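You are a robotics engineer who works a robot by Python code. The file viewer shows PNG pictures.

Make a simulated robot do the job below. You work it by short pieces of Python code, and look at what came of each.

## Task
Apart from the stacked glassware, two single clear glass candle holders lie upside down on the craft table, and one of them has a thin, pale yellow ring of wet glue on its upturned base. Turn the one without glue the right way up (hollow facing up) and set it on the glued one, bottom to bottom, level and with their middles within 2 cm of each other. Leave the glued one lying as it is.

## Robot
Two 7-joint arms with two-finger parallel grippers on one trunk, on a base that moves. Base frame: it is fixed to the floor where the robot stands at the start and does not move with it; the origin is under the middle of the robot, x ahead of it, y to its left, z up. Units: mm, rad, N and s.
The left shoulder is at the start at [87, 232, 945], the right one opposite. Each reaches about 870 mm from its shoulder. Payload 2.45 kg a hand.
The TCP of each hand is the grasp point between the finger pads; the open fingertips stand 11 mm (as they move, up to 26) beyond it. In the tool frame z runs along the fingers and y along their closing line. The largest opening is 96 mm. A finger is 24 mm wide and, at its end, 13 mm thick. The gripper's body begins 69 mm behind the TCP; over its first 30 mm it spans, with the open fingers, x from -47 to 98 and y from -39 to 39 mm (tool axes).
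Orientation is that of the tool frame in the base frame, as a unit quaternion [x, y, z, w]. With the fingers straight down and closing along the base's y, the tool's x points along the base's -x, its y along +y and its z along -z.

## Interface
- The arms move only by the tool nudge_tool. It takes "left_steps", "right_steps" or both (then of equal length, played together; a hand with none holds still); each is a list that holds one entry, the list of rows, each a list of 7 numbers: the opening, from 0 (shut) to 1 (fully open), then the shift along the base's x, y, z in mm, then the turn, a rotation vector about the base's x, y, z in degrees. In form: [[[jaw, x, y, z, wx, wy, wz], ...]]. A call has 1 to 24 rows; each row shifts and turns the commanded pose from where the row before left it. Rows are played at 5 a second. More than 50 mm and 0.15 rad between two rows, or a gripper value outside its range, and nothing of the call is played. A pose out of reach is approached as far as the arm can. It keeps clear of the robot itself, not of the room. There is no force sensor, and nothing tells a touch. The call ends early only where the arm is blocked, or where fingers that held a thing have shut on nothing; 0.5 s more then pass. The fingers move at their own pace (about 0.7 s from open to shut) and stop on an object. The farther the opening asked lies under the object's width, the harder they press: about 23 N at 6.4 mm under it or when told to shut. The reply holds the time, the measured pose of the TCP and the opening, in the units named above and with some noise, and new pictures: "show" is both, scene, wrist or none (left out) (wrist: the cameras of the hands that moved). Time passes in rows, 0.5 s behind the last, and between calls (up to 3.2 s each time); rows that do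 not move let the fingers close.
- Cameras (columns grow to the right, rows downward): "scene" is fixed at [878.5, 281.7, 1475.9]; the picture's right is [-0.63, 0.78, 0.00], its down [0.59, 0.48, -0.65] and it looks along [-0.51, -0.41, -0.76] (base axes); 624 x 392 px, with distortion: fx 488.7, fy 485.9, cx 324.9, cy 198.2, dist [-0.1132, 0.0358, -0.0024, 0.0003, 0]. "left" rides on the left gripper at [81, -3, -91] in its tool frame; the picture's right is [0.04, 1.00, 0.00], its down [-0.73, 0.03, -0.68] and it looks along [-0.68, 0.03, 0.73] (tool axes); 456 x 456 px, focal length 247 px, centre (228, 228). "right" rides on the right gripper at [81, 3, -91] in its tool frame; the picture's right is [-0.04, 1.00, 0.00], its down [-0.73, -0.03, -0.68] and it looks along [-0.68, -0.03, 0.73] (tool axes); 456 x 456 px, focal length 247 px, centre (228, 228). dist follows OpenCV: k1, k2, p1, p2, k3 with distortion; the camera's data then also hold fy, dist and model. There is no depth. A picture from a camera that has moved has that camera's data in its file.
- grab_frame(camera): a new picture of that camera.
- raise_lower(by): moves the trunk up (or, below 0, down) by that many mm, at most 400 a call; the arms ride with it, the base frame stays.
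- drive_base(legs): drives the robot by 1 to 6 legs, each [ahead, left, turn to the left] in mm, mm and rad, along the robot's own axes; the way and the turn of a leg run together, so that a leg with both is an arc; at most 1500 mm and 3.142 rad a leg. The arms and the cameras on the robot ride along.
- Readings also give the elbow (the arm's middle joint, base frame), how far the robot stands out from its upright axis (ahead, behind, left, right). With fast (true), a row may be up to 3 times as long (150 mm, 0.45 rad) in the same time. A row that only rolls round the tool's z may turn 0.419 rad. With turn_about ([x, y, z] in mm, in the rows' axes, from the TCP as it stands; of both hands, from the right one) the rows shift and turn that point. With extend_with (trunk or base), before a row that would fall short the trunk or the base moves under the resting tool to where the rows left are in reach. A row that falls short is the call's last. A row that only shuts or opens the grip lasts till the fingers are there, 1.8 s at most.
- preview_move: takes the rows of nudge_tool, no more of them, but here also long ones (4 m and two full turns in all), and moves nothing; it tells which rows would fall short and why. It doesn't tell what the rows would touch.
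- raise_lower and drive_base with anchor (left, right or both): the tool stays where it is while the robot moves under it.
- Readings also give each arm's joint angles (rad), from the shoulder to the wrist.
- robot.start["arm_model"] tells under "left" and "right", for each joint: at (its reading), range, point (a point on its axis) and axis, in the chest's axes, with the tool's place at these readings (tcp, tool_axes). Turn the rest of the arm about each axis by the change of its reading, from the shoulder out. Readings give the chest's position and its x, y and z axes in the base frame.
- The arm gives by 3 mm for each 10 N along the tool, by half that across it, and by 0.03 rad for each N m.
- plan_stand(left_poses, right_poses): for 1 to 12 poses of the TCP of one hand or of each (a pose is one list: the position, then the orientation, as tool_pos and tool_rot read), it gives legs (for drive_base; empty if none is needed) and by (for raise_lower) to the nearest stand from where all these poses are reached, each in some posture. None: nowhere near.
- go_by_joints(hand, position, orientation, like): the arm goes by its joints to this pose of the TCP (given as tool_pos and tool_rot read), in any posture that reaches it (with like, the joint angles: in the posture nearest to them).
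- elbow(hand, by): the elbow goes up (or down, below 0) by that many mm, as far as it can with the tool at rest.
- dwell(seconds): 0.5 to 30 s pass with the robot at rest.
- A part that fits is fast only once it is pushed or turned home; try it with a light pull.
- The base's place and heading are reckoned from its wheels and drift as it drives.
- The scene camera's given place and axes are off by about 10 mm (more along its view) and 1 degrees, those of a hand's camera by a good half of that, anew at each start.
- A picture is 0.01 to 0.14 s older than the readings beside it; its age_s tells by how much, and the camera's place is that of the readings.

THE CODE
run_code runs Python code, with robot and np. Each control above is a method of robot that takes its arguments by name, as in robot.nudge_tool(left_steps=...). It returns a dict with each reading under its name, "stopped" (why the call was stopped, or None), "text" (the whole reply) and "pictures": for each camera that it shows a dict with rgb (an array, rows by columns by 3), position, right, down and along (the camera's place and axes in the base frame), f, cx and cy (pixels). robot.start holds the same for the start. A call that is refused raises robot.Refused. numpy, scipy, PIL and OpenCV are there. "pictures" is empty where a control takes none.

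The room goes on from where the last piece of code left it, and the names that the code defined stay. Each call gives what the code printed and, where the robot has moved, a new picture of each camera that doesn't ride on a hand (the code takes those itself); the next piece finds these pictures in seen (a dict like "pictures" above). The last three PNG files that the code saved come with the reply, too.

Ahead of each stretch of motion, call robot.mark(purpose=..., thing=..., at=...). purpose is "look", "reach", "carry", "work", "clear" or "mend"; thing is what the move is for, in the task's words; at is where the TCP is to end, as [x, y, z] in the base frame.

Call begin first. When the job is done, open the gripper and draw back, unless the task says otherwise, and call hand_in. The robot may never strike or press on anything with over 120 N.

Request:
begin()

```text
The code runs in /workdir/runs/start0.
t: 0.0
left_tool_pos: [528.0, 199.2, 1028.6]
left_tool_rot: [-0.001, 1.0, 0.0, 0.0]
left_opening: 96.2
left_joint angles: [2.41, 0.644, -1.447, 1.494, 1.976, -2.012, 0.967]
left_elbow: [341.2, 414.7, 1093.2]
right_tool_pos: [344.3, -168.2, 1013.6]
right_tool_rot: [0.0, 1.0, -0.002, -0.001]
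right_opening: 95.8
right_joint angles: [2.334, 0.754, -1.091, 2.108, -0.84, 2.007, -1.538]
right_elbow: [325.1, -446.5, 1070.8]
trunk travel left (down, up): [-118.0, 448.0]
robot x, y, heading: [3.8, 0.9, 0.0]
stands out: [581.0, 294.0, 487.0, 524.0]
chest position: [73.4, -0.3, 949.5]
chest axes: [[0.9447, 0.0, -0.328], [0.0, 1.0, 0.0], [0.328, 0.0, 0.9447]]
at 0 s; pictures: scene
```

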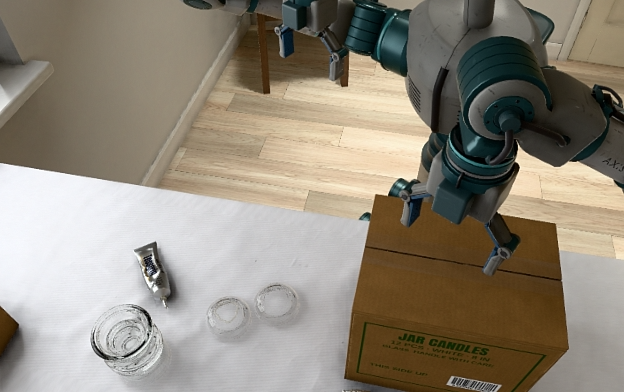

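```python
from PIL import Image
import cv2, json
print({k:v for k,v in robot.start.items() if k not in('pictures',)})
def save(p,name,scale=2,box=None):
    im=Image.fromarray(p['rgb'] if isinstance(p,dict) else p)
    if box: im=im.crop(box)
    im=im.resize((int(im.width*scale),int(im.height*scale)),Image.LANCZOS); im.save(name)
S=robot.grab_frame(camera='scene'); L=robot.grab_frame(camera='left'); R=robot.grab_frame(camera='right')
print(S.keys(), S['text'])
for d in (S,L,R):
    for k,p in d['pictures'].items(): print(k,{a:b for a,b in p.items() if a!='rgb'})
save(S['pictures']['scene'],'s.png',5,(70,220,330,392))
save(L['pictures']['left'],'l.png');save(R['pictures']['right'],'r.png')
```

```text
{'stopped': None, 'text': 't: 0.0\nleft_tool_pos: [528.0, 199.2, 1028.6]\nleft_tool_rot: [-0.001, 1.0, 0.0, 0.0]\nleft_opening: 96.2\nleft_joint angles: [2.41, 0.644, -1.447, 1.494, 1.976, -2.012, 0.967]\nleft_elbow: [341.2, 414.7, 1093.2]\nright_tool_pos: [344.3, -168.2, 1013.6]\nright_tool_rot: [0.0, 1.0, -0.002, -0.001]\nright_opening: 95.8\nright_joint angles: [2.334, 0.754, -1.091, 2.108, -0.84, 2.007, -1.538]\nright_elbow: [325.1, -446.5, 1070.8]\ntrunk travel left (down, up): [-118.0, 448.0]\nrobot x, y, heading: [3.8, 0.9, 0.0]\nstands out: [581.0, 294.0, 487.0, 524.0]\nchest position: [73.4, -0.3, 949.5]\nchest axes: [[0.9447, 0.0, -0.328], [0.0, 1.0, 0.0], [0.328, 0.0, 0.9447]]', 't': 0.0, 'left_tool_pos': [528.0, 199.2, 1028.6], 'left_tool_rot': [-0.001, 1.0, 0.0, 0.0], 'left_opening': 96.2, 'left_joint angles': [2.41, 0.644, -1.447, 1.494, 1.976, -2.012, 0.967], 'left_elbow': [341.2, 414.7, 1093.2], 'right_tool_pos': [344.3, -168.2, 1013.6], 'right_tool_rot': [0.0, 1.0, -0.002, -0.001], 'right_opening': 95.8, 'right_joint angles': [2.334, 0.754, -1.091, 2.108,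 -0.84, 2.007, -1.538], 'right_elbow': [325.1, -446.5, 1070.8], 'trunk travel left (down, up)': [-118.0, 448.0], 'robot x, y, heading': [3.8, 0.9, 0.0], 'stands out': [581.0, 294.0, 487.0, 524.0], 'chest position': [73.4, -0.3, 949.5], 'chest axes': [[0.9447, 0.0, -0.328], [0.0, 1.0, 0.0], [0.328, 0.0, 0.9447]], 'arm_model': {'left': {'at': [2.41082, 0.64455, -1.4467, 1.49365, 1.97519, -2.01167, 0.96761], 'range': [[-1.15192, 2.96706], [-0.40143, 2.56563], [-2.56563, 2.56563], [0.03491, 2.51327], [-2.86234, 2.86234], [-2.00713, 2.00713], [-3.00197, 3.00197]], 'point': [[14.5, 161.4, -0.1], [14.5, 232.4, -0.1], [69.0, 294.3, 61.5], [205.6, 414.5, 221.3], [255.7, 359.1, 296.2], [329.6, 198.8, 419.7], [347.8, 198.8, 367.8]], 'axis': [[0.0, -1.0, 0.0], [-0.7484, 0.0, 0.6632], [-0.5301, -0.6009, -0.5982], [0.792, -0.099, -0.6024], [-0.3428, 0.7444, -0.573], [-0.7761, -0.5681, -0.2738], [-0.3324, -0.0004, 0.9432]], 'slides': [False, False, False, False, False, False, False], 'tcp': [398.2, 198.8, 224.8], 'tool_axes': [[-0.9431, -0.001, -0.3324], [-0.0011, 1.0, 0.0001], [0.3324, 0.0004, -0.9432]]}, 'right': {'at': [2.33368, 0.75433, -1.09066, 2.10783, -0.83985, 2.00783, -1.53798], 'range': [[-1.15192, 2.96706], [-0.40143, 2.56563], [-2.56563, 2.56563], [0.03491, 2.51327], [-2.86234, 2.86234], [-2.00713, 2.00713], [-3.00197, 3.00197]], 'point': [[14.5, -161.4, -0.1], [14.5, -232.4, -0.1], [68.4, -302.9, 52.0], [197.8, -447.7, 196.6], [196.2, -363.8, 261.0], [159.9, -168.6, 344.8], [178.2, -168.7, 293.0]], 'axis': [[0.0, -1.0, 0.0], [0.695, 0.0, -0.719], [0.524, -0.6848, 0.5065], [-0.8438, -0.3365, 0.418], [-0.1686, 0.9057, 0.3889], [-0.9426, -0.0328, -0.3322], [0.3324, -0.0004, -0.9431]], 'slides': [False, False, False, False, False, False, False], 'tcp': [228.6, -168.7, 150.0],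 'tool_axes': [[-0.9431, 0.0001, -0.3324], [0.0002, 1.0, -0.0003], [0.3324, -0.0004, -0.9431]]}}}
dict_keys(['stopped', 'text', 'taken', 'pictures']) taken
scene {'position': array([ 878.5,  281.7, 1475.9]), 'right': array([-0.6261,  0.7797,  0.    ]), 'down': array([ 0.5937,  0.4768, -0.6482]), 'along': array([-0.5054, -0.4059, -0.7615]), 'f': 488.7, 'cx': 324.9, 'cy': 198.2, 'fy': 485.9, 'dist': array([-0.1132,  0.0358, -0.0024,  0.0003,  0.    ]), 'model': 'radial', 'age_s': 0.115}
left {'position': array([ 447.3,  195.4, 1117.9]), 'right': array([-0.0413,  0.9992,  0.0015]), 'down': array([0.7343, 0.0292, 0.6782]), 'along': array([ 0.6775,  0.0291, -0.7349]), 'f': 247.3, 'cx': 228.0, 'cy': 228.0, 'age_s': 0.117}
right {'position': array([ 262.6, -164.7, 1104.9]), 'right': array([ 3.940e-02,  9.992e-01, -5.000e-04]), 'down': array([ 0.7357, -0.0287,  0.6767]), 'along': array([ 0.6763, -0.027 , -0.7362]), 'f': 247.3, 'cx': 228.0, 'cy': 228.0, 'age_s': 0.112}
at 0 s; pictures: s.png, l.png, r.png
```

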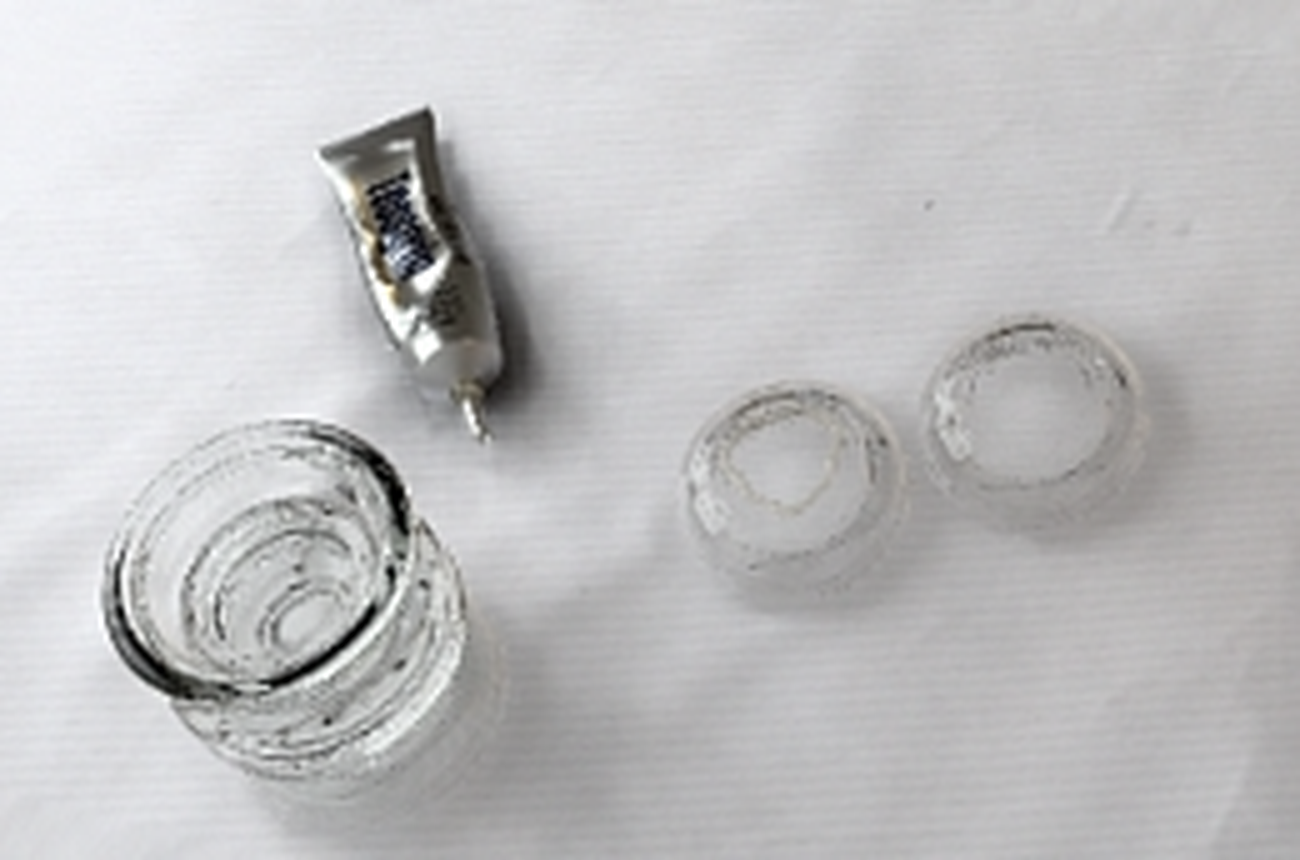

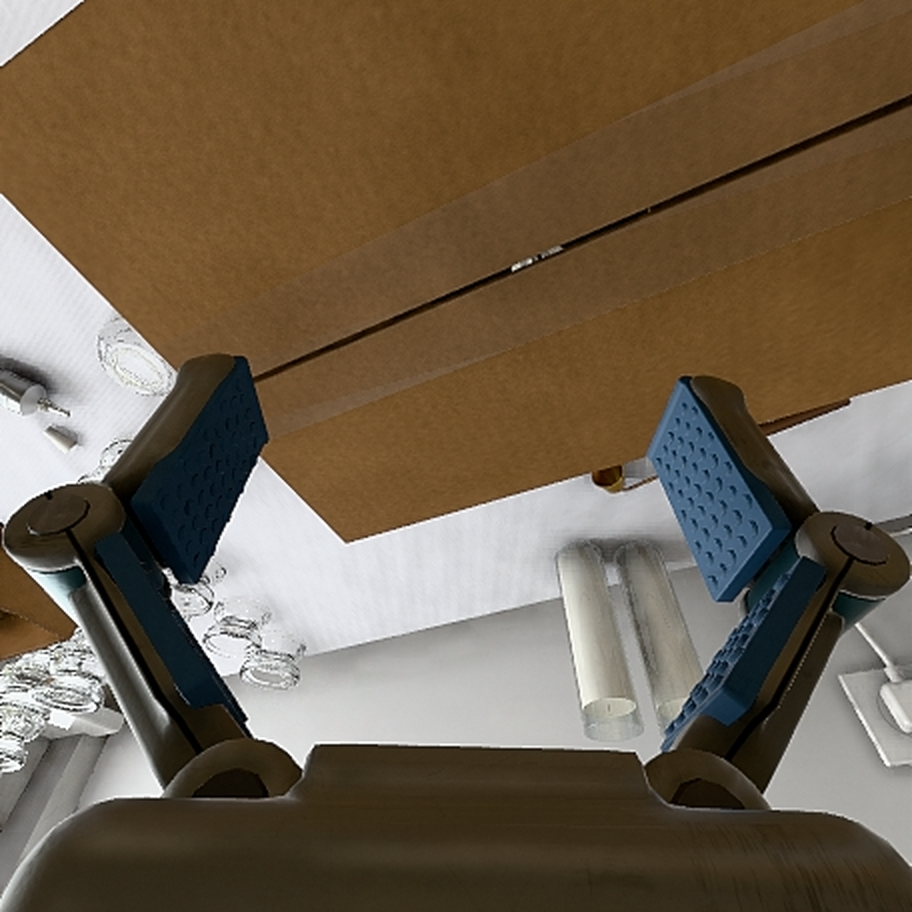

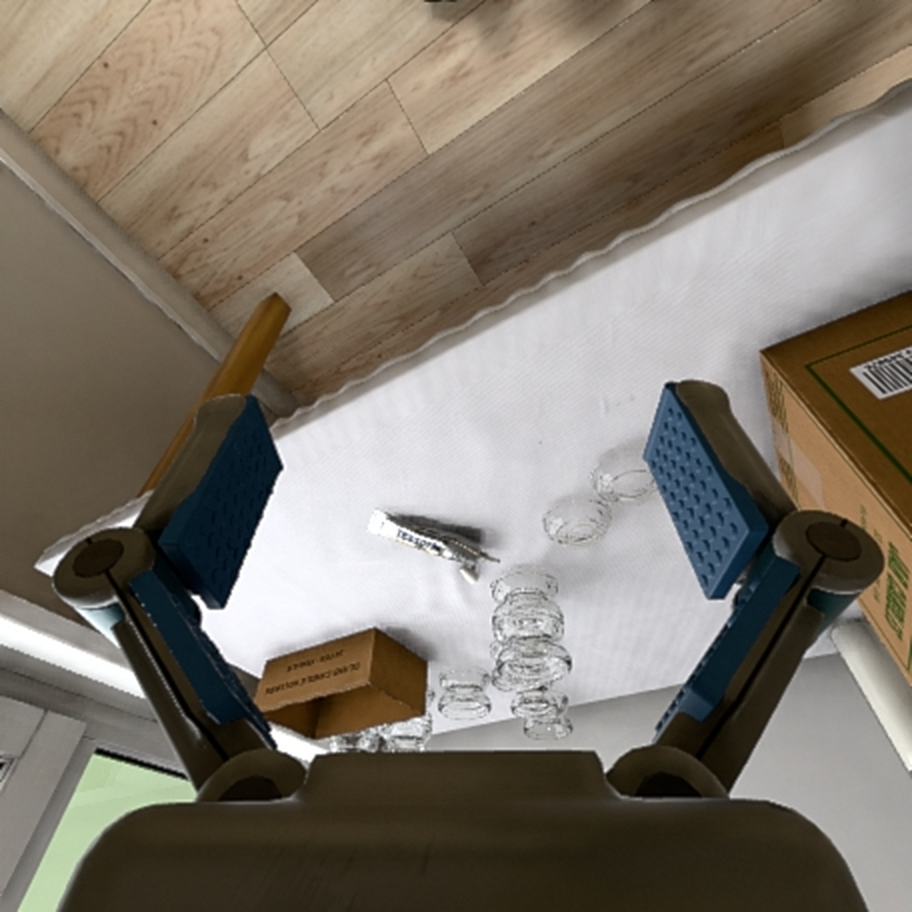

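```python
from scipy.spatial.transform import Rotation as Rot
def ray(p,u,v):
    if 'dist' in p:
        K=np.array([[p['f'],0,p['cx']],[0,p['fy'],p['cy']],[0,0,1]])
        x,y=cv2.undistortPointsIter(np.array([[[u,v]]],float),K,np.array(p['dist']),None,None,(3,50,1e-9))[0,0]
    else: x,y=(u-p['cx'])/p['f'],(v-p['cy'])/p['f']
    d=x*np.array(p['right'])+y*np.array(p['down'])+np.array(p['along'])
    return np.array(p['position'],float),d/np.linalg.norm(d)
def proj(p,P):
    P=np.atleast_2d(P).astype(float)-p['position']
    c=np.stack([P@p['right'],P@p['down'],P@p['along']],1)
    if 'dist' in p:
        K=np.array([[p['f'],0,p['cx']],[0,p['fy'],p['cy']],[0,0,1]])
        return cv2.projectPoints(c,np.zeros(3),np.zeros(3),K,np.array(p['dist']))[0][:,0]
    return c[:,:2]/c[:,2:]*p['f']+[p['cx'],p['cy']]
def onz(p,u,v,z):
    o,d=ray(p,u,v); return o+d*(z-o[2])/d[2]
def tri(*obs):
    A=np.zeros((3,3));b=np.zeros(3);rs=[]
    for p,u,v in obs:
        o,d=ray(p,u,v);M=np.eye(3)-np.outer(d,d);A+=M;b+=M@o;rs.append((o,M))
    X=np.linalg.solve(A,b);return X.round(1),[round(float(np.linalg.norm(M@(X-o))),1) for o,M in rs]
def avg(cam,n=6):
    ps=[robot.grab_frame(camera=cam)['pictures'][cam] for _ in range(n)]
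    p=dict(ps[0]);p['rgb']=np.mean([q['rgb'] for q in ps],0).round().astype(np.uint8)
    for k in('position','right','down','along'): p[k]=np.mean([q[k] for q in ps],0)
    return p
s0=avg('scene');r0=avg('right');l0=avg('left')
print('glued',tri((s0,228.5,316),(r0,288,260.5)))
print('free',tri((s0,277,302),(r0,311.5,239)))
print('speck',tri((s0,255.5,260.6),(r0,270.2,220.3)))
print('tube tip',tri((s0,167.3,307.8),(r0,249.5,280)))
print('tube corner',tri((s0,133.5,250),(r0,184,265)),tri((s0,155.8,241),(r0,188.5,255.5)))
print('box corner',tri((s0,375,194),(r0,380,175)))
save(r0,'r.png',6,(170,190,370,380)); save(s0,'s.png',2.3); save(s0,'s2.png',11,(195,270,310,350))
```

```text
glued (array([691.7, -57.2, 755.9]), [8.9, 8.9])
free (array([623.5, -16.6, 756.1]), [6.0, 6.0])
speck (array([ 582. , -103.2,  745.7]), [8.9, 8.9])
tube tip (array([ 748.8, -140.5,  764.6]), [8.5, 8.5])
tube corner (array([ 710.4, -290.9,  746.6]), [8.4, 8.4]) (array([ 672.2, -273.3,  750.5]), [7.2, 7.2])
box corner (array([412.1,   7.3, 856.9]), [5.9, 5.9])
at 0 s; pictures: r.png, s.png, s2.png
```

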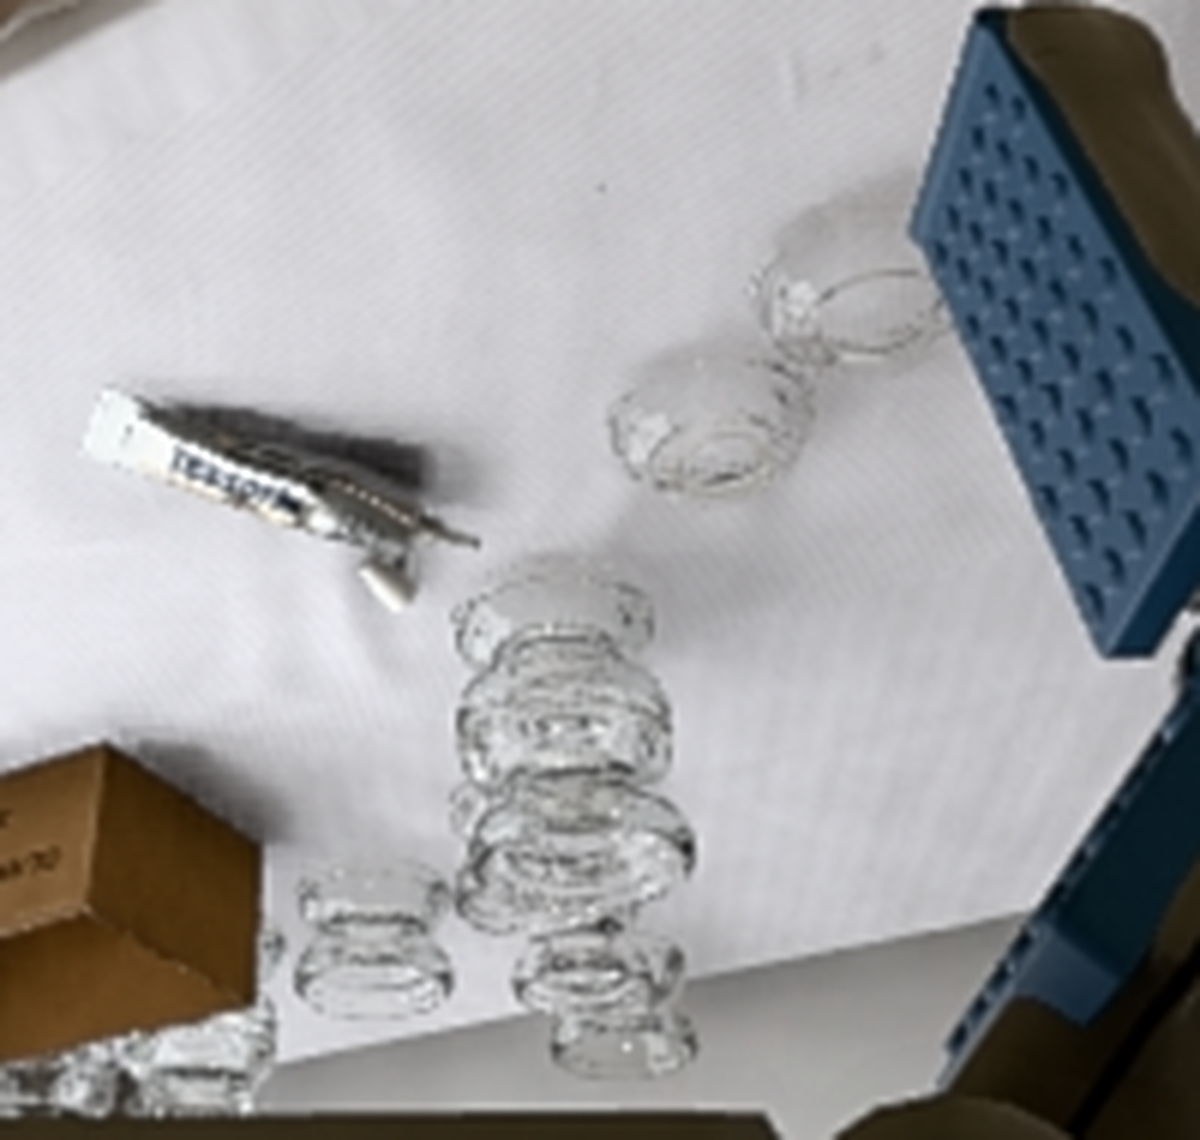

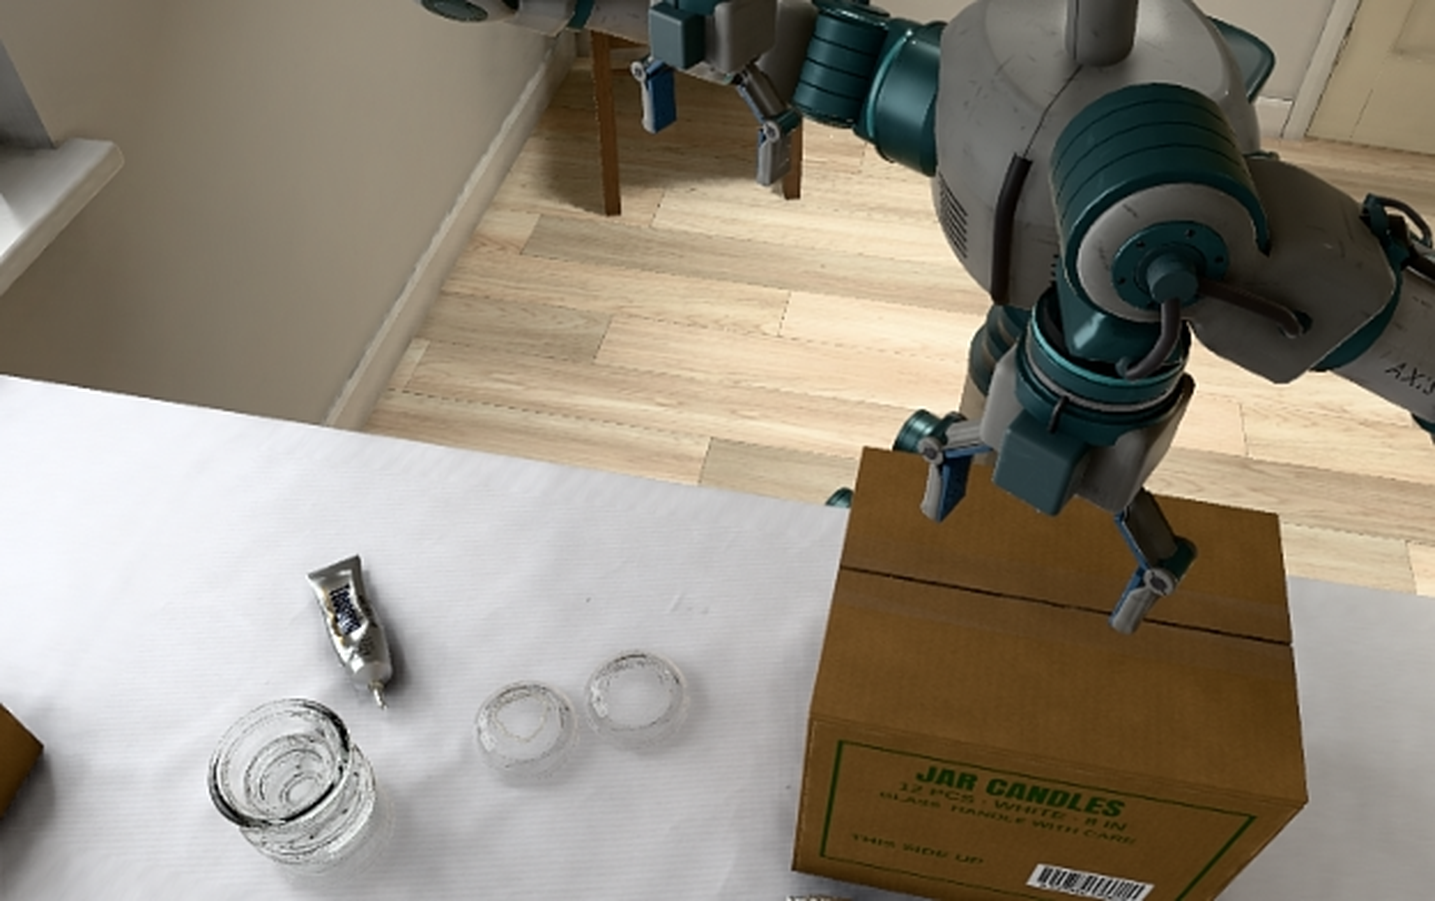

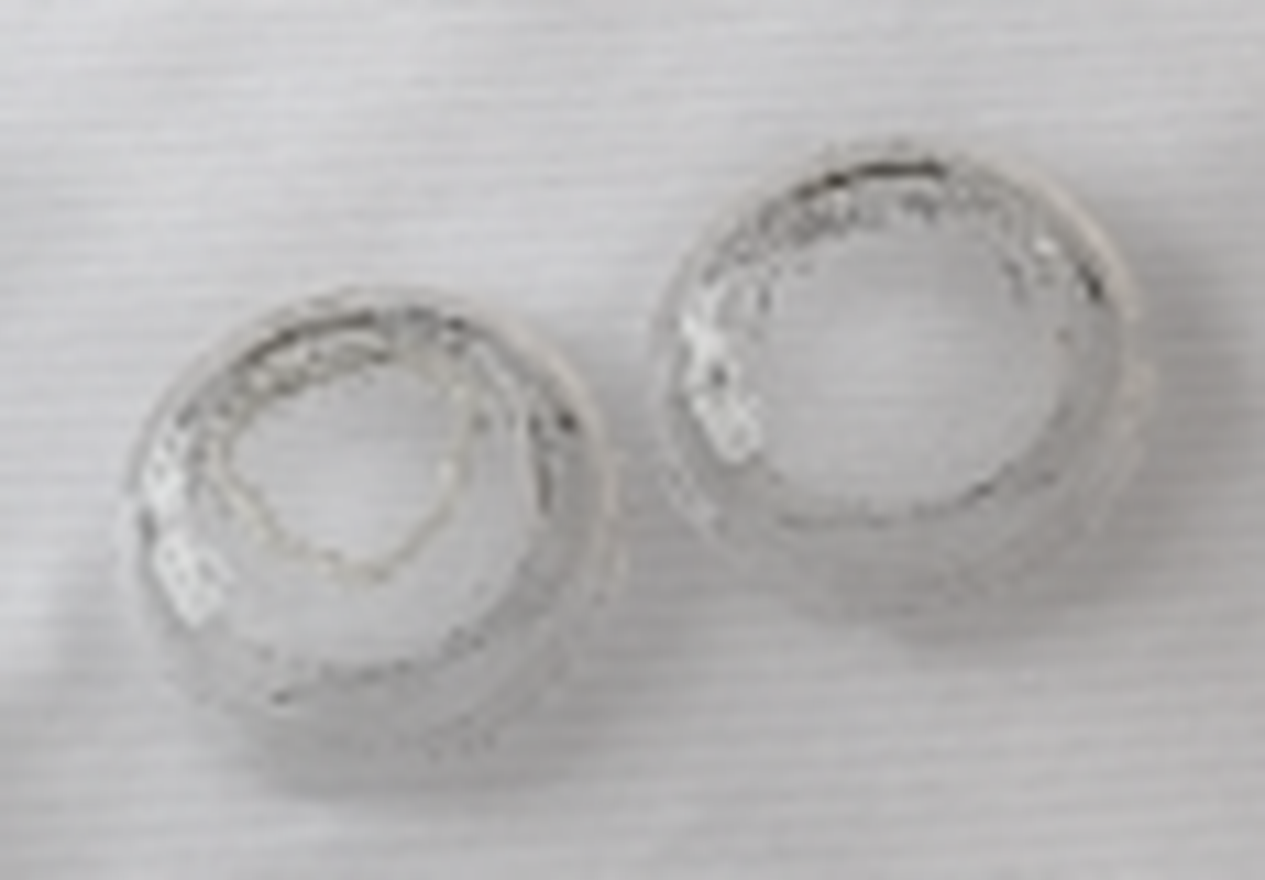

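```python
zt=742
k=2.3
print('table edge scene',[onz(s0,u/k,v/k,zt).round() for u,v in[(0,375),(325,425),(700,485),(845,507),(1295,578),(1430,597)]])
print('table edge right',[onz(r0,u/2,v/2,zt).round() for u,v in[(290,425),(500,310),(700,205),(905,95),(40,570)]])
print('box bottom right cam',[onz(r0,u/2,v/2,zt).round() for u,v in[(761,351),(910,293),(778,465)]])
print('box bottom scene',[onz(s0,u/k,v/k,zt).round() for u,v in[(793,868),(1000,900)]])
print('box top far corner', tri((s0,810/k,718/k),(l0,347/2,542/2)))
print('box seam', tri((s0,840/k,568/k),(l0,215/2,400/2)))
for z in (920,940,960):
    print(z,[onz(s0,u/k,v/k,z).round() for u,v in[(863,447),(810,718),(1307,803),(1278,514)]])
print('stack top',tri((s0,122,331),(r0,266,332)))
print('stack base',onz(r0,262,292,zt+10))
save(l0,'l.png',6,(0,140,170,370))
save(r0,'r.png',2.5)
```

```text
table edge scene [array([ 762., -733.,  742.]), array([ 599., -426.,  742.]), array([ 441., -120.,  742.]), array([384., -12., 742.]), array([217., 316., 742.]), array([166., 413., 742.])]
table edge right [array([ 550., -333.,  742.]), array([ 442., -137.,  742.]), array([371.,  -3., 742.]), array([314., 101., 742.]), array([ 771., -712.,  742.])]
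box bottom right cam [array([487.,  81., 742.]), array([440., 175., 742.]), array([621., 147., 742.])]
box bottom scene [array([653., 140., 742.]), array([587., 259., 742.])]
box top far corner (array([654.1, 145. , 962. ]), [3.2, 3.2])
box seam (array([568.4, 101.3, 958.5]), [3.2, 3.2])
920 [array([456.,  40., 920.]), array([635., 130., 920.]), array([514., 369., 920.]), array([337., 280., 920.])]
940 [array([471.,  48., 940.]), array([644., 136., 940.]), array([527., 366., 940.]), array([356., 280., 940.])]
960 [array([487.,  57., 960.]), array([653., 141., 960.]), array([540., 363., 960.]), array([376., 280., 960.])]
stack top (array([ 829.5, -107.1,  852.6]), [9.3, 9.3])
stack base [811.06787516 -99.9567844  752.        ]
at 0 s; pictures: l.png, r.png
```

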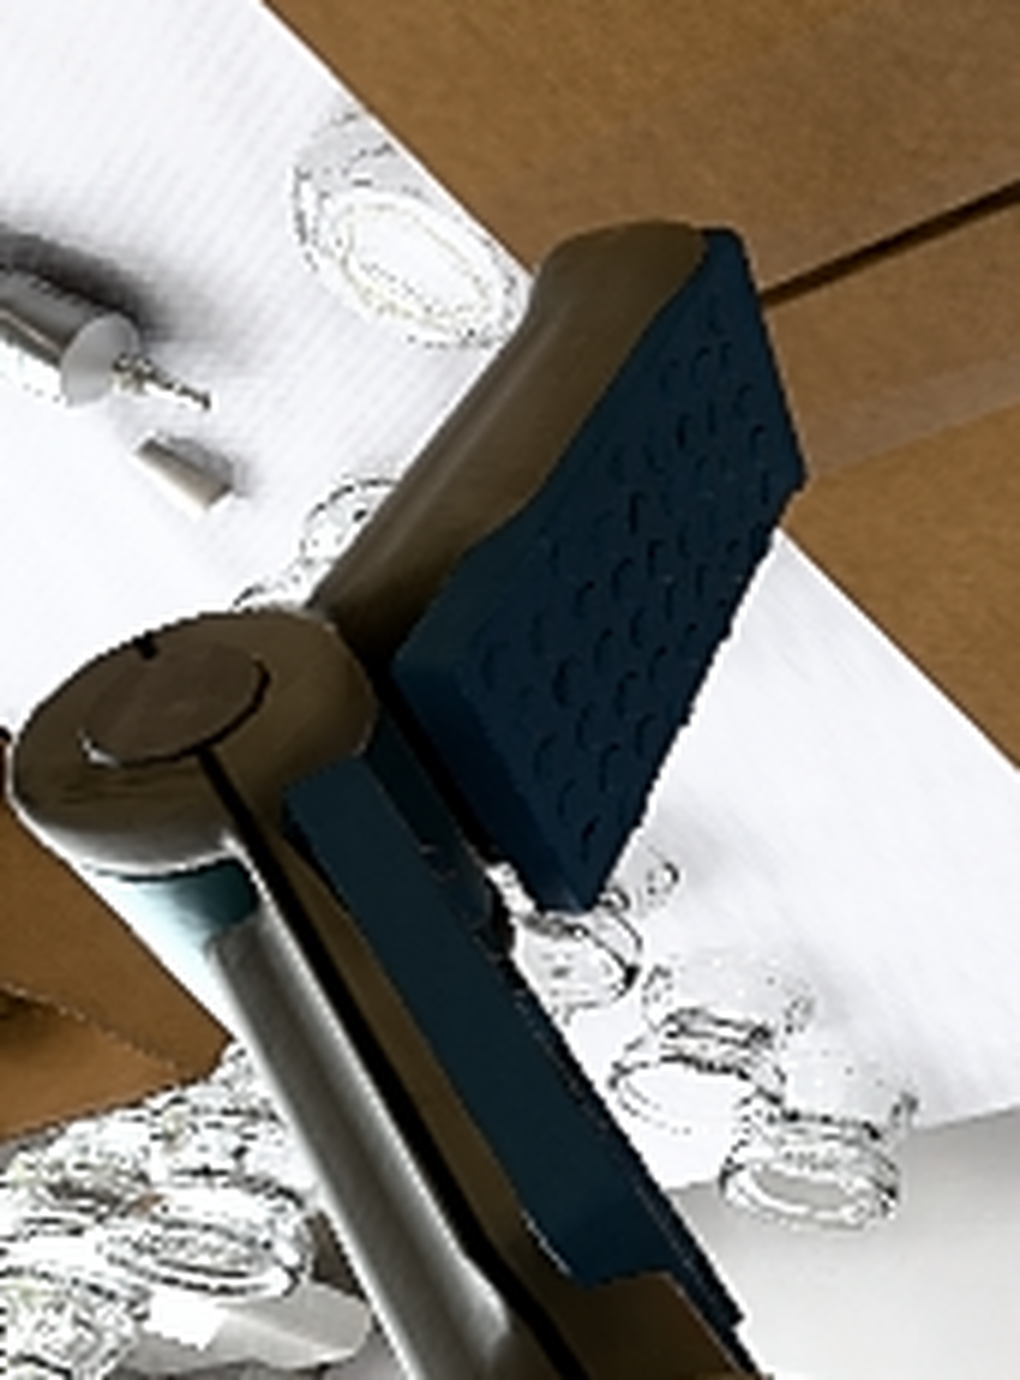

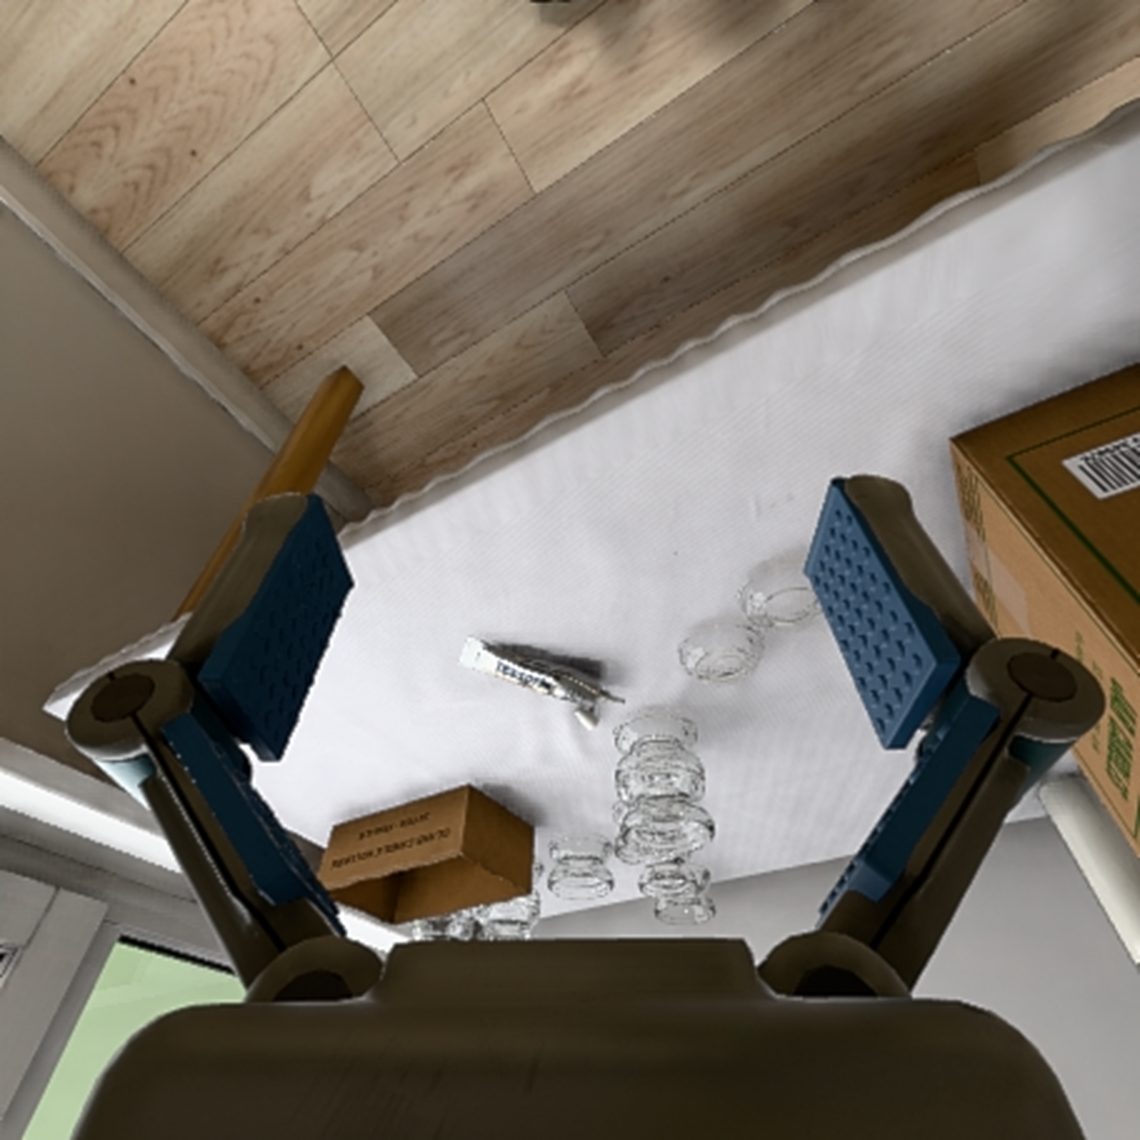

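```python
AM=robot.start['arm_model']
def Rz(d): return Rot.from_euler('z',d,degrees=True)
DOWN=Rot.from_quat([0,1,0,0])
def frame(z,x):
    z=np.array(z,float);z/=np.linalg.norm(z);x=np.array(x,float);x-=z*(x@z);x/=np.linalg.norm(x)
    return Rot.from_matrix(np.stack([x,np.cross(z,x),z],1))
pv=robot.preview_move(right_steps=[[[1,279,151,-150,0,0,-30],[1,0,0,-105,0,0,0]]]);print(pv)
pv=robot.preview_move(left_steps=[[[1,164,-256,0,0,0,-30],[1,0,0,-235,0,0,0]]]);print(pv)
pick=[623,-17,757,*(Rz(-30)*DOWN).as_quat()]
place=[692,-57,790,*(Rz(-30)*DOWN).as_quat()]
print(robot.plan_stand(left_poses=[place],right_poses=[pick]))
print(onz(s0,400,187,100),onz(s0,365,216,60),onz(s0,430,150,500),onz(r0,220,1,60))
print(proj(s0,[[520,-130,1080],[560,-150,1050],[560,-200,1000]]))
```

```text
{'stopped': None, 'text': 'every row is in reach', 'every row is in reach': '', 'pictures': {}}
{'stopped': None, 'text': 'left hand would fall short: row 1, 2 (row 1: joint 6 at its end (1 is at the shoulder); short by 86.0 mm and 0.14 rad; the last pose is in reach with the trunk moved by -50.0 mm; with extend_with the robot looks for a place from which the rows are in reach)', 'left hand would fall short': 'row 1, 2 (row 1: joint 6 at its end (1 is at the shoulder); short by 86.0 mm and 0.14 rad; the last pose is in reach with the trunk moved by -50.0 mm; with extend_with the robot looks for a place from which the rows are in reach)', 'pictures': {}}
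{'stopped': None, 'text': 'legs: [[150.0, -75.0, 0.0]]\nby: 0.0', 'legs': [[150.0, -75.0, 0.0]], 'by': 0.0, 'pictures': {}}
[-255.9299743  -265.25124035  100.        ] [ -86.20640594 -303.14148533   60.        ] [-101.65519119 -117.06878827  500.        ] [ 262.38175553 -190.0880798    60.        ]
[[252.84198571  84.91104907]
 [224.18467182 111.33987228]
 [206.18578546 124.20018106]]
at 0 s; pictures: scene
```

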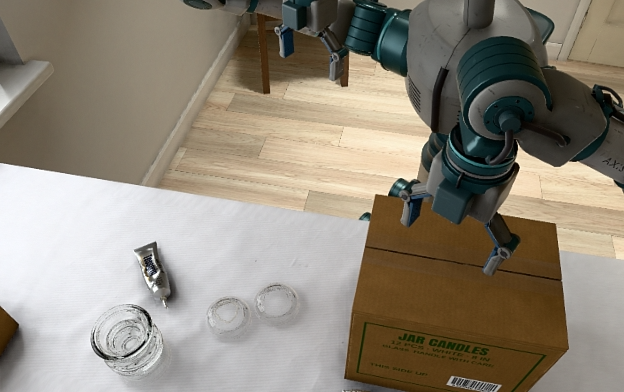

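```python
def fk(h,q,C,Rc):
    m=AM[h];R=np.eye(3);t=np.zeros(3);P=[];A=[]
    for i in range(7):
        p=np.array(m['point'][i]);a=np.array(m['axis'][i]);a/=np.linalg.norm(a)
        P.append(C+Rc@(R@p+t));A.append(Rc@R@a)
        Ri=cv2.Rodrigues(a*(q[i]-m['at'][i]))[0]
        t=t+R@(p-Ri@p);R=R@Ri
    return C+Rc@(R@np.array(m['tcp'])+t),Rc@R@np.array(m['tool_axes']).T,np.array(P),np.array(A)
def ikstep(h,q,C,Rc,p,Rt,it=12):
    rg=np.array(AM[h]['range'])
    for _ in range(it):
        x,Rm,P,A=fk(h,q,C,Rc)
        e=np.r_[(p-x)/300,Rot.from_matrix(Rt@Rm.T).as_rotvec()]
        if np.linalg.norm(e)<1e-3:break
        J=np.r_[np.cross(A,x-P).T/300,A.T]
        dq=J.T@np.linalg.solve(J@J.T+1e-4*np.eye(6),e)
        bad=((q+dq>rg[:,1])&(dq>0))|((q+dq<rg[:,0])&(dq<0))
        if bad.any():
            J[:,bad]=0;dq=J.T@np.linalg.solve(J@J.T+1e-3*np.eye(6),e)
        q=np.clip(q+dq*min(1,.2/np.abs(dq).max()),rg[:,0],rg[:,1])
    return q,np.linalg.norm(e)
ta=np.array([.891,.454,0]);tl=np.array([-.454,.891,0])
def boxd(P):
    P=np.atleast_2d(P);c=np.stack([P@ta,P@tl,P[:,2]],1)
    return np.linalg.norm(np.maximum(0,np.maximum([458,-172,0]-c,c-[650,85,963])),axis=1).min()
def sim(h,q,C,Rc,poses,n=12,verbose=True):
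    q=np.array(q,float);out=[]
    for p,r in poses:
        x,Rm,_,_=fk(h,q,C,Rc);r0_=Rot.from_matrix(Rm);rv=(r*r0_.inv()).as_rotvec();em=0;bd=1e9
        for s in np.linspace(0,1,n+1)[1:]:
            q,e=ikstep(h,q,C,Rc,x+(np.array(p)-x)*s,(Rot.from_rotvec(rv*s)*r0_).as_matrix());em=max(em,e)
            xx,_,P,_=fk(h,q,C,Rc)
            bd=min(bd,boxd(np.r_[np.linspace(P[3],P[5],10),np.linspace(P[5],xx,6)]))
        if verbose:print('  ',h,np.round(p),'q',q.round(2),'err %.3f'%em,'elb',P[3].round(),'box %.0f'%bd)
    return q
C0=np.array(robot.start['chest position']);Rc0=np.array(robot.start['chest axes']).T
print(fk('left',AM['left']['at'],C0,Rc0)[0],fk('right',AM['right']['at'],C0,Rc0)[0])
for (bx,by,hd,up) in[(150,-210,0,200),(160,-260,12,200),(190,-330,22,200)]:
  C=Rz(hd).apply(C0)+[bx,by,up];Rc=Rz(hd).as_matrix()@Rc0
  print(bx,by,hd,up)
  H=Rz(hd).apply([460,0,0])+[bx,by,1050];n=Rz(hd).apply([0,1,0]);f=Rz(hd).apply([1,0,0]);U=np.array([0,0,1.])
  q=sim('right',AM['right']['at'],C,Rc,[([623,-17,860],Rz(-30)*DOWN),([623,-17,757],Rz(-30)*DOWN)])
  for xr in(-f,U): sim('right',q,C,Rc,[(H,frame(n,xr))])
  for xl,yaw in((-f,0),(-U,-60),(U,60)): sim('left',AM['left']['at'],C,Rc,[(H,frame(-n,xl)),([692,-57,790],Rz(yaw)*DOWN)])
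```

```text
[ 523.31394  198.5     1031.25896] [ 338.55842 -169.      1016.2242 ]
150 -210 0 200
   right [623 -17 860] q [ 1.82 -0.26 -1.72  1.2  -1.6   1.43 -1.15] err 0.000 elb [ 559. -325. 1113.] box 126
   right [623 -17 757] q [ 1.64 -0.31 -1.84  1.05 -1.69  1.29 -1.21] err 0.000 elb [ 543. -311. 1056.] box 126
   right [ 610. -210. 1050.] q [ 1.18  0.83 -1.    2.09 -0.79  0.54 -2.7 ] err 0.001 elb [ 438. -678.  992.] box 140
   right [ 610. -210. 1050.] q [ 1.15  0.81 -0.95  2.09 -0.85  0.56 -1.09] err 0.000 elb [ 435. -674.  984.] box 140
   left [ 610. -210. 1050.] q [ 1.23  0.85 -1.05  2.09  2.41 -0.51  0.39] err 0.000 elb [ 440.  261. 1002.] box 39
   left [692 -57 790] q [ 1.79  0.61 -1.85  1.69  1.43 -1.24  1.11] err 0.000 elb [ 531.  196. 1103.] box 63
   left [ 610. -210. 1050.] q [ 1.11  0.79 -0.91  2.09  2.25 -0.59 -1.05] err 0.001 elb [432. 250. 975.] box 12
   left [692 -57 790] q [ 1.66  0.63 -1.68  1.69  1.35 -1.35  0.04] err 0.000 elb [ 522.  201. 1072.] box 37
   left [ 610. -210. 1050.] q [ 1.45  0.9  -1.33  2.09  2.78 -0.43  1.64] err 0.000 elb [ 453.  273. 1049.] box 86
   left [692 -57 790] q [ 2.05  0.5  -2.23  1.69  1.65 -0.97  2.16] err 0.000 elb [ 549.  166. 1173.] box 98
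160 -260 12 200
   right [623 -17 860] q [ 1.82 -0.12 -1.7   1.28 -1.62  1.43 -1.  ] err 0.000 elb [ 608. -332. 1112.] box 126
   right [623 -17 757] q [ 1.65 -0.16 -1.81  1.14 -1.72  1.29 -1.05] err 0.000 elb [ 591. -320. 1056.] box 126
   right [ 610. -164. 1050.] q [ 1.18  0.83 -1.    2.09 -0.8   0.54 -2.7 ] err 0.001 elb [ 538. -658.  992.] box 136
   right [ 610. -164. 1050.] q [ 1.14  0.81 -0.95  2.09 -0.86  0.57 -1.08] err 0.000 elb [ 535. -654.  982.] box 136
   left [ 610. -164. 1050.] q [ 1.23  0.85 -1.05  2.09  2.41 -0.51  0.39] err 0.000 elb [ 346.  261. 1002.] box 49
   left [692 -57 790] q [ 1.8   0.42 -1.87  1.53  1.49 -1.23  0.93] err 0.000 elb [ 489.  163. 1104.] box 65
   left [ 610. -164. 1050.] q [ 1.11  0.79 -0.91  2.09  2.25 -0.59 -1.05] err 0.001 elb [341. 248. 975.] box 34
   left [692 -57 790] q [ 1.7   0.44 -1.71  1.53  1.39 -1.34 -0.13] err 0.000 elb [ 481.  168. 1075.] box 47
   left [ 610. -164. 1050.] q [ 1.45  0.9  -1.33  2.09  2.78 -0.43  1.64] err 0.000 elb [ 356.  276. 1049.] box 87
   left [692 -57 790] q [ 2.01  0.32 -2.19  1.53  1.73 -1.    1.96] err 0.000 elb [ 505.  138. 1165.] box 95
190 -330 22 200
   right [623 -17 860] q [ 1.82 -0.09 -1.7   1.27 -1.61  1.43 -0.87] err 0.000 elb [ 648. -331. 1113.] box 126
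   right [623 -17 757] q [ 1.66 -0.14 -1.81  1.13 -1.71  1.29 -0.92] err 0.000 elb [ 630. -321. 1057.] box 126
   right [ 617. -158. 1050.] q [ 1.19  0.83 -1.01  2.09 -0.78  0.53 -2.71] err 0.001 elb [ 632. -656.  993.] box 136
   right [ 617. -158. 1050.] q [ 1.14  0.81 -0.94  2.09 -0.86  0.57 -1.08] err 0.000 elb [ 627. -653.  982.] box 136
   left [ 617. -158. 1050.] q [ 1.23  0.85 -1.05  2.09  2.41 -0.51  0.39] err 0.000 elb [ 282.  216. 1002.] box 71
   left [692 -57 790] q [ 1.79  0.36 -1.85  1.47  1.5  -1.25  0.76] err 0.000 elb [ 454.  127. 1100.] box 79
   left [ 617. -158. 1050.] q [ 1.11  0.79 -0.91  2.09  2.25 -0.59 -1.05] err 0.001 elb [280. 202. 975.] box 62
   left [692 -57 790] q [ 1.7   0.38 -1.72  1.47  1.4  -1.34 -0.3 ] err 0.000 elb [ 446.  130. 1075.] box 70
   left [ 617. -158. 1050.] q [ 1.45  0.9  -1.33  2.09  2.78 -0.43  1.64] err 0.000 elb [ 290.  232. 1049.] box 87
   left [692 -57 790] q [ 1.98  0.28 -2.14  1.47  1.72 -1.03  1.8 ] err 0.000 elb [ 471.  108. 1155.] box 93
at 0 s; pictures: none, as the robot has not moved
```

```python
def al(P): return np.array([P@ta,P@tl,P[2]]).round()
print('wall foot',[al(onz(s0,u/k,v/k,0)) for u,v in[(360,425),(572,65)]],[al(onz(r0,u/2.5,v/2.5,0)) for u,v in[(10,135),(365,495)]])
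print('chair',[onz(s0,u/k,v/k,0).round() for u,v in[(613,213),(792,197)]])
print('sill',[al(onz(s0,120/k,150/k,z)) for z in(800,900,1000)])
bx,by,hd,up=165,-260,14,250
for pitch in (19,8):
  C=Rz(hd).apply(C0-[0 if pitch==19 else 60,0,0])+[bx,by,up];Rc=(Rz(hd)*Rot.from_euler('y',pitch,degrees=True)).as_matrix()
  H=Rz(hd).apply([420,0,0])+[bx,by,1120];n=Rz(hd).apply([0,1,0]);f=Rz(hd).apply([1,0,0])
  q=sim('right',AM['right']['at'],C,Rc,[([623,-17,860],Rz(-30)*DOWN),([623,-17,757],Rz(-30)*DOWN)])
  for xr in(-f,U): sim('right',q,C,Rc,[(H,frame(n,xr))])
  for xl,yaw in((-f,0),(U,60)): sim('left',AM['left']['at'],C,Rc,[(H-70*n*-1,frame(-n,xl)),(H,frame(-n,xl)),([692,-57,790],Rz(yaw)*DOWN)])
print(proj(s0,H))
```

```text
wall foot [array([ -249., -1097.,     0.]), array([-1495., -1098.,     0.])] [array([ -118., -1058.,     0.]), array([  632., -1045.,     0.])]
chair [array([ -454., -1156.,     0.]), array([-737., -892.,    0.])]
sill [array([   59., -1021.,   800.]), array([ 185., -892.,  900.]), array([ 311., -762., 1000.])]
   right [623 -17 860] q [ 1.72 -0.08 -1.74  1.29 -1.7   1.38 -0.97] err 0.000 elb [ 616. -329. 1131.] box 126
   right [623 -17 757] q [ 1.55 -0.14 -1.83  1.1  -1.79  1.23 -1.05] err 0.000 elb [ 591. -314. 1074.] box 126
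   right [ 573. -158. 1120.] q [ 1.23  0.91 -1.06  2.24 -0.82  0.43 -2.61] err 0.001 elb [ 554. -665. 1063.] box 135
   right [ 573. -158. 1120.] q [ 1.15  0.88 -0.96  2.24 -0.93  0.47 -0.95] err 0.000 elb [ 548. -659. 1046.] box 135
   left [ 556.  -90. 1120.] q [ 1.23  1.13 -1.05  2.24  2.73 -0.55  0.16] err 0.001 elb [ 260.  311. 1101.] box 149
   left [ 573. -158. 1120.] q [ 1.38  0.95 -1.23  2.24  2.56 -0.36  0.31] err 0.000 elb [ 323.  289. 1094.] box 138
   left [692 -57 790] q [ 1.89  0.26 -2.18  1.43  1.66 -0.96  0.9 ] err 0.000 elb [ 506.  129. 1175.] box 139
   left [ 556.  -90. 1120.] q [ 1.35  1.15 -1.2   2.24  2.85 -0.53  1.62] err 0.000 elb [ 262.  315. 1119.] box 157
   left [ 573. -158. 1120.] q [ 1.47  0.96 -1.34  2.24  2.72 -0.33  1.74] err 0.000 elb [ 327.  293. 1111.] box 151
   left [692 -57 790] q [ 1.91  0.24 -2.22  1.43  1.69 -0.94  1.95] err 0.000 elb [ 508.  126. 1181.] box 142
   right [623 -17 860] q [ 1.54 -0.16 -1.76  1.   -1.62  1.35 -1.2 ] err 0.001 elb [ 547. -318. 1138.] box 126
   right [623 -17 757] q [ 1.35 -0.26 -1.84  0.72 -1.68  1.21 -1.33] err 0.001 elb [ 512. -292. 1079.] box 126
   right [ 573. -158. 1120.] q [ 1.03  0.79 -0.98  2.03 -0.8   0.58 -2.65] err 0.001 elb [ 510. -648. 1050.] box 135
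   right [ 573. -158. 1120.] q [ 1.02  0.79 -0.96  2.03 -0.81  0.59 -1.07] err 0.000 elb [ 509. -647. 1048.] box 135
   left [ 556.  -90. 1120.] q [ 1.12  1.02 -1.09  2.02  2.74 -0.66  0.16] err 0.000 elb [ 240.  285. 1097.] box 149
   left [ 573. -158. 1120.] q [ 1.21  0.86 -1.21  2.03  2.63 -0.49  0.25] err 0.000 elb [ 292.  260. 1092.] box 145
   left [692 -57 790] q [ 1.62  0.18 -2.12  1.12  1.76 -1.03  0.66] err 0.000 elb [ 457.   89. 1154.] box 136
   left [ 556.  -90. 1120.] q [ 1.23  1.04 -1.23  2.02  2.86 -0.64  1.63] err 0.000 elb [ 243.  289. 1117.] box 156
   left [ 573. -158. 1120.] q [ 1.3   0.88 -1.32  2.03  2.78 -0.46  1.69] err 0.000 elb [ 295.  265. 1110.] box 154
   left [692 -57 790] q [ 1.63  0.17 -2.14  1.12  1.78 -1.02  1.71] err 0.000 elb [ 458.   87. 1157.] box 137
[[203.98233165  70.47662858]]
at 0 s; pictures: none, as the robot has not moved
```

```python
robot.mark(purpose='reach',thing='candle holder without glue',at=[623,-17,757])
st=robot.raise_lower(by=240,anchor='right');print(st['text'])
```

```text
t: 4.4
left_tool_pos: [530.2, 198.5, 1268.5]
left_tool_rot: [0.0, 1.0, 0.0, 0.0]
left_opening: 96.2
left_joint angles: [2.075, 0.531, -1.466, 1.234, 1.861, -2.012, 0.792]
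left_elbow: [302.4, 381.6, 1332.9]
right_tool_pos: [344.1, -168.5, 1013.2]
right_tool_rot: [0.0, 1.0, -0.002, -0.001]
right_opening: 95.8
right_joint angles: [1.644, 0.883, -1.497, 2.323, -1.485, 1.63, -1.7]
right_elbow: [270.4, -477.2, 1199.9]
trunk travel left (down, up): [-358.0, 208.0]
robot x, y, heading: [3.8, 0.9, 0.0]
stands out: [583.0, 295.0, 452.0, 545.0]
chest position: [12.5, -0.9, 1190.4]
chest axes: [[0.9992, 0.0, -0.0407], [0.0, 1.0, 0.0003], [0.0407, -0.0003, 0.9992]]
at 4 s; pictures: scene
```

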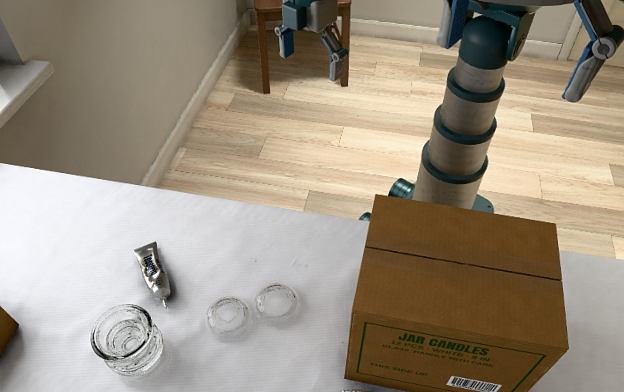

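```python
l1=avg('left');save(l1,'l.png',2.5)
C1=np.array(st['chest position']);Rc1=np.array(st['chest axes']).T
for bx,by,hd in[(245,-250,14),(270,-200,0)]:
  C=Rz(hd).apply(C1)+[bx,by,0];Rc=Rz(hd).as_matrix()@Rc1
  print(al(np.array([bx,by,0.])))
  H=Rz(hd).apply([400,0,0])+[bx,by,1100];n=Rz(hd).apply([0,1,0]);f=Rz(hd).apply([1,0,0])
  q=sim('right',st['right_joint angles'],C,Rc,[([623,-17,860],Rz(-30)*DOWN),([623,-17,757],Rz(-30)*DOWN)])
  for xr in(-f,U): sim('right',q,C,Rc,[(H,frame(n,xr))])
  for xl,yaw in((-f,0),(U,60)): sim('left',st['left_joint angles'],C,Rc,[(H+200*n,frame(-n,xl)),(H,frame(-n,xl)),([692,-57,790],Rz(yaw)*DOWN)])
  print(proj(s0,H))
```

```text
[ 105. -334.    0.]
   right [623 -17 860] q [ 1.38 -0.09 -1.66  1.34 -1.78  1.45 -0.92] err 0.000 elb [ 633. -332. 1111.] box 126
   right [623 -17 757] q [ 1.22 -0.14 -1.77  1.16 -1.87  1.3  -1.  ] err 0.000 elb [ 609. -321. 1058.] box 126
   right [ 633. -153. 1100.] q [ 0.89  0.82 -0.99  2.09 -0.82  0.54 -2.67] err 0.001 elb [ 580. -648. 1037.] box 136
   right [ 633. -153. 1100.] q [ 0.79  0.77 -0.86  2.09 -0.96  0.62 -0.99] err 0.000 elb [ 570. -638. 1012.] box 137
   left [ 585.   41. 1100.] q [ 0.63  1.25 -0.69  1.95  2.85 -1.01  0.03] err 0.000 elb [ 225.  313. 1099.] box 136
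   left [ 633. -153. 1100.] q [ 0.94  0.85 -1.05  2.09  2.41 -0.51  0.4 ] err 0.000 elb [ 355.  263. 1050.] box 90
   left [692 -57 790] q [ 1.43  0.4  -1.9   1.54  1.41 -1.17  0.96] err 0.000 elb [ 501.  163. 1124.] box 107
   left [ 585.   41. 1100.] q [ 0.6   1.24 -0.66  1.95  2.84 -1.01  1.62] err 0.000 elb [ 225.  312. 1095.] box 134
   left [ 633. -153. 1100.] q [ 0.93  0.84 -1.03  2.09  2.39 -0.52  1.99] err 0.000 elb [ 354.  262. 1046.] box 86
   left [692 -57 790] q [ 1.35  0.42 -1.78  1.54  1.34 -1.26  1.99] err 0.000 elb [ 492.  167. 1102.] box 97
[[172.59218962 108.71292409]]
[ 150. -301.    0.]
   right [623 -17 860] q [ 1.37 -0.21 -1.7   1.41 -1.79  1.46 -0.97] err 0.000 elb [ 616. -333. 1108.] box 126
   right [623 -17 757] q [ 1.2  -0.25 -1.83  1.23 -1.9   1.31 -1.05] err 0.000 elb [ 593. -320. 1055.] box 126
   right [ 670. -200. 1100.] q [ 0.91  0.83 -1.01  2.09 -0.79  0.53 -2.69] err 0.001 elb [ 500. -669. 1041.] box 141
   right [ 670. -200. 1100.] q [ 0.8   0.77 -0.86  2.09 -0.95  0.61 -0.99] err 0.000 elb [ 492. -656. 1013.] box 141
   left [ 670.    0. 1100.] q [ 0.63  1.25 -0.69  1.95  2.85 -1.01  0.03] err 0.000 elb [ 387.  352. 1099.] box 136
   left [ 670. -200. 1100.] q [ 0.94  0.85 -1.05  2.09  2.41 -0.51  0.4 ] err 0.000 elb [ 501.  272. 1050.] box 87
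   left [692 -57 790] q [ 1.41  0.64 -1.91  1.84  1.28 -1.18  1.28] err 0.000 elb [ 582.  213. 1124.] box 109
   left [ 670.    0. 1100.] q [ 0.6   1.24 -0.66  1.95  2.84 -1.01  1.62] err 0.000 elb [ 386.  351. 1095.] box 133
   left [ 670. -200. 1100.] q [ 0.93  0.84 -1.03  2.09  2.39 -0.52  1.99] err 0.000 elb [ 500.  270. 1046.] box 83
   left [692 -57 790] q [ 1.31  0.66 -1.78  1.84  1.23 -1.27  2.3 ] err 0.000 elb [ 572.  219. 1100.] box 95
[[125.35371173 109.03776342]]
at 4 s; pictures: l.png
```

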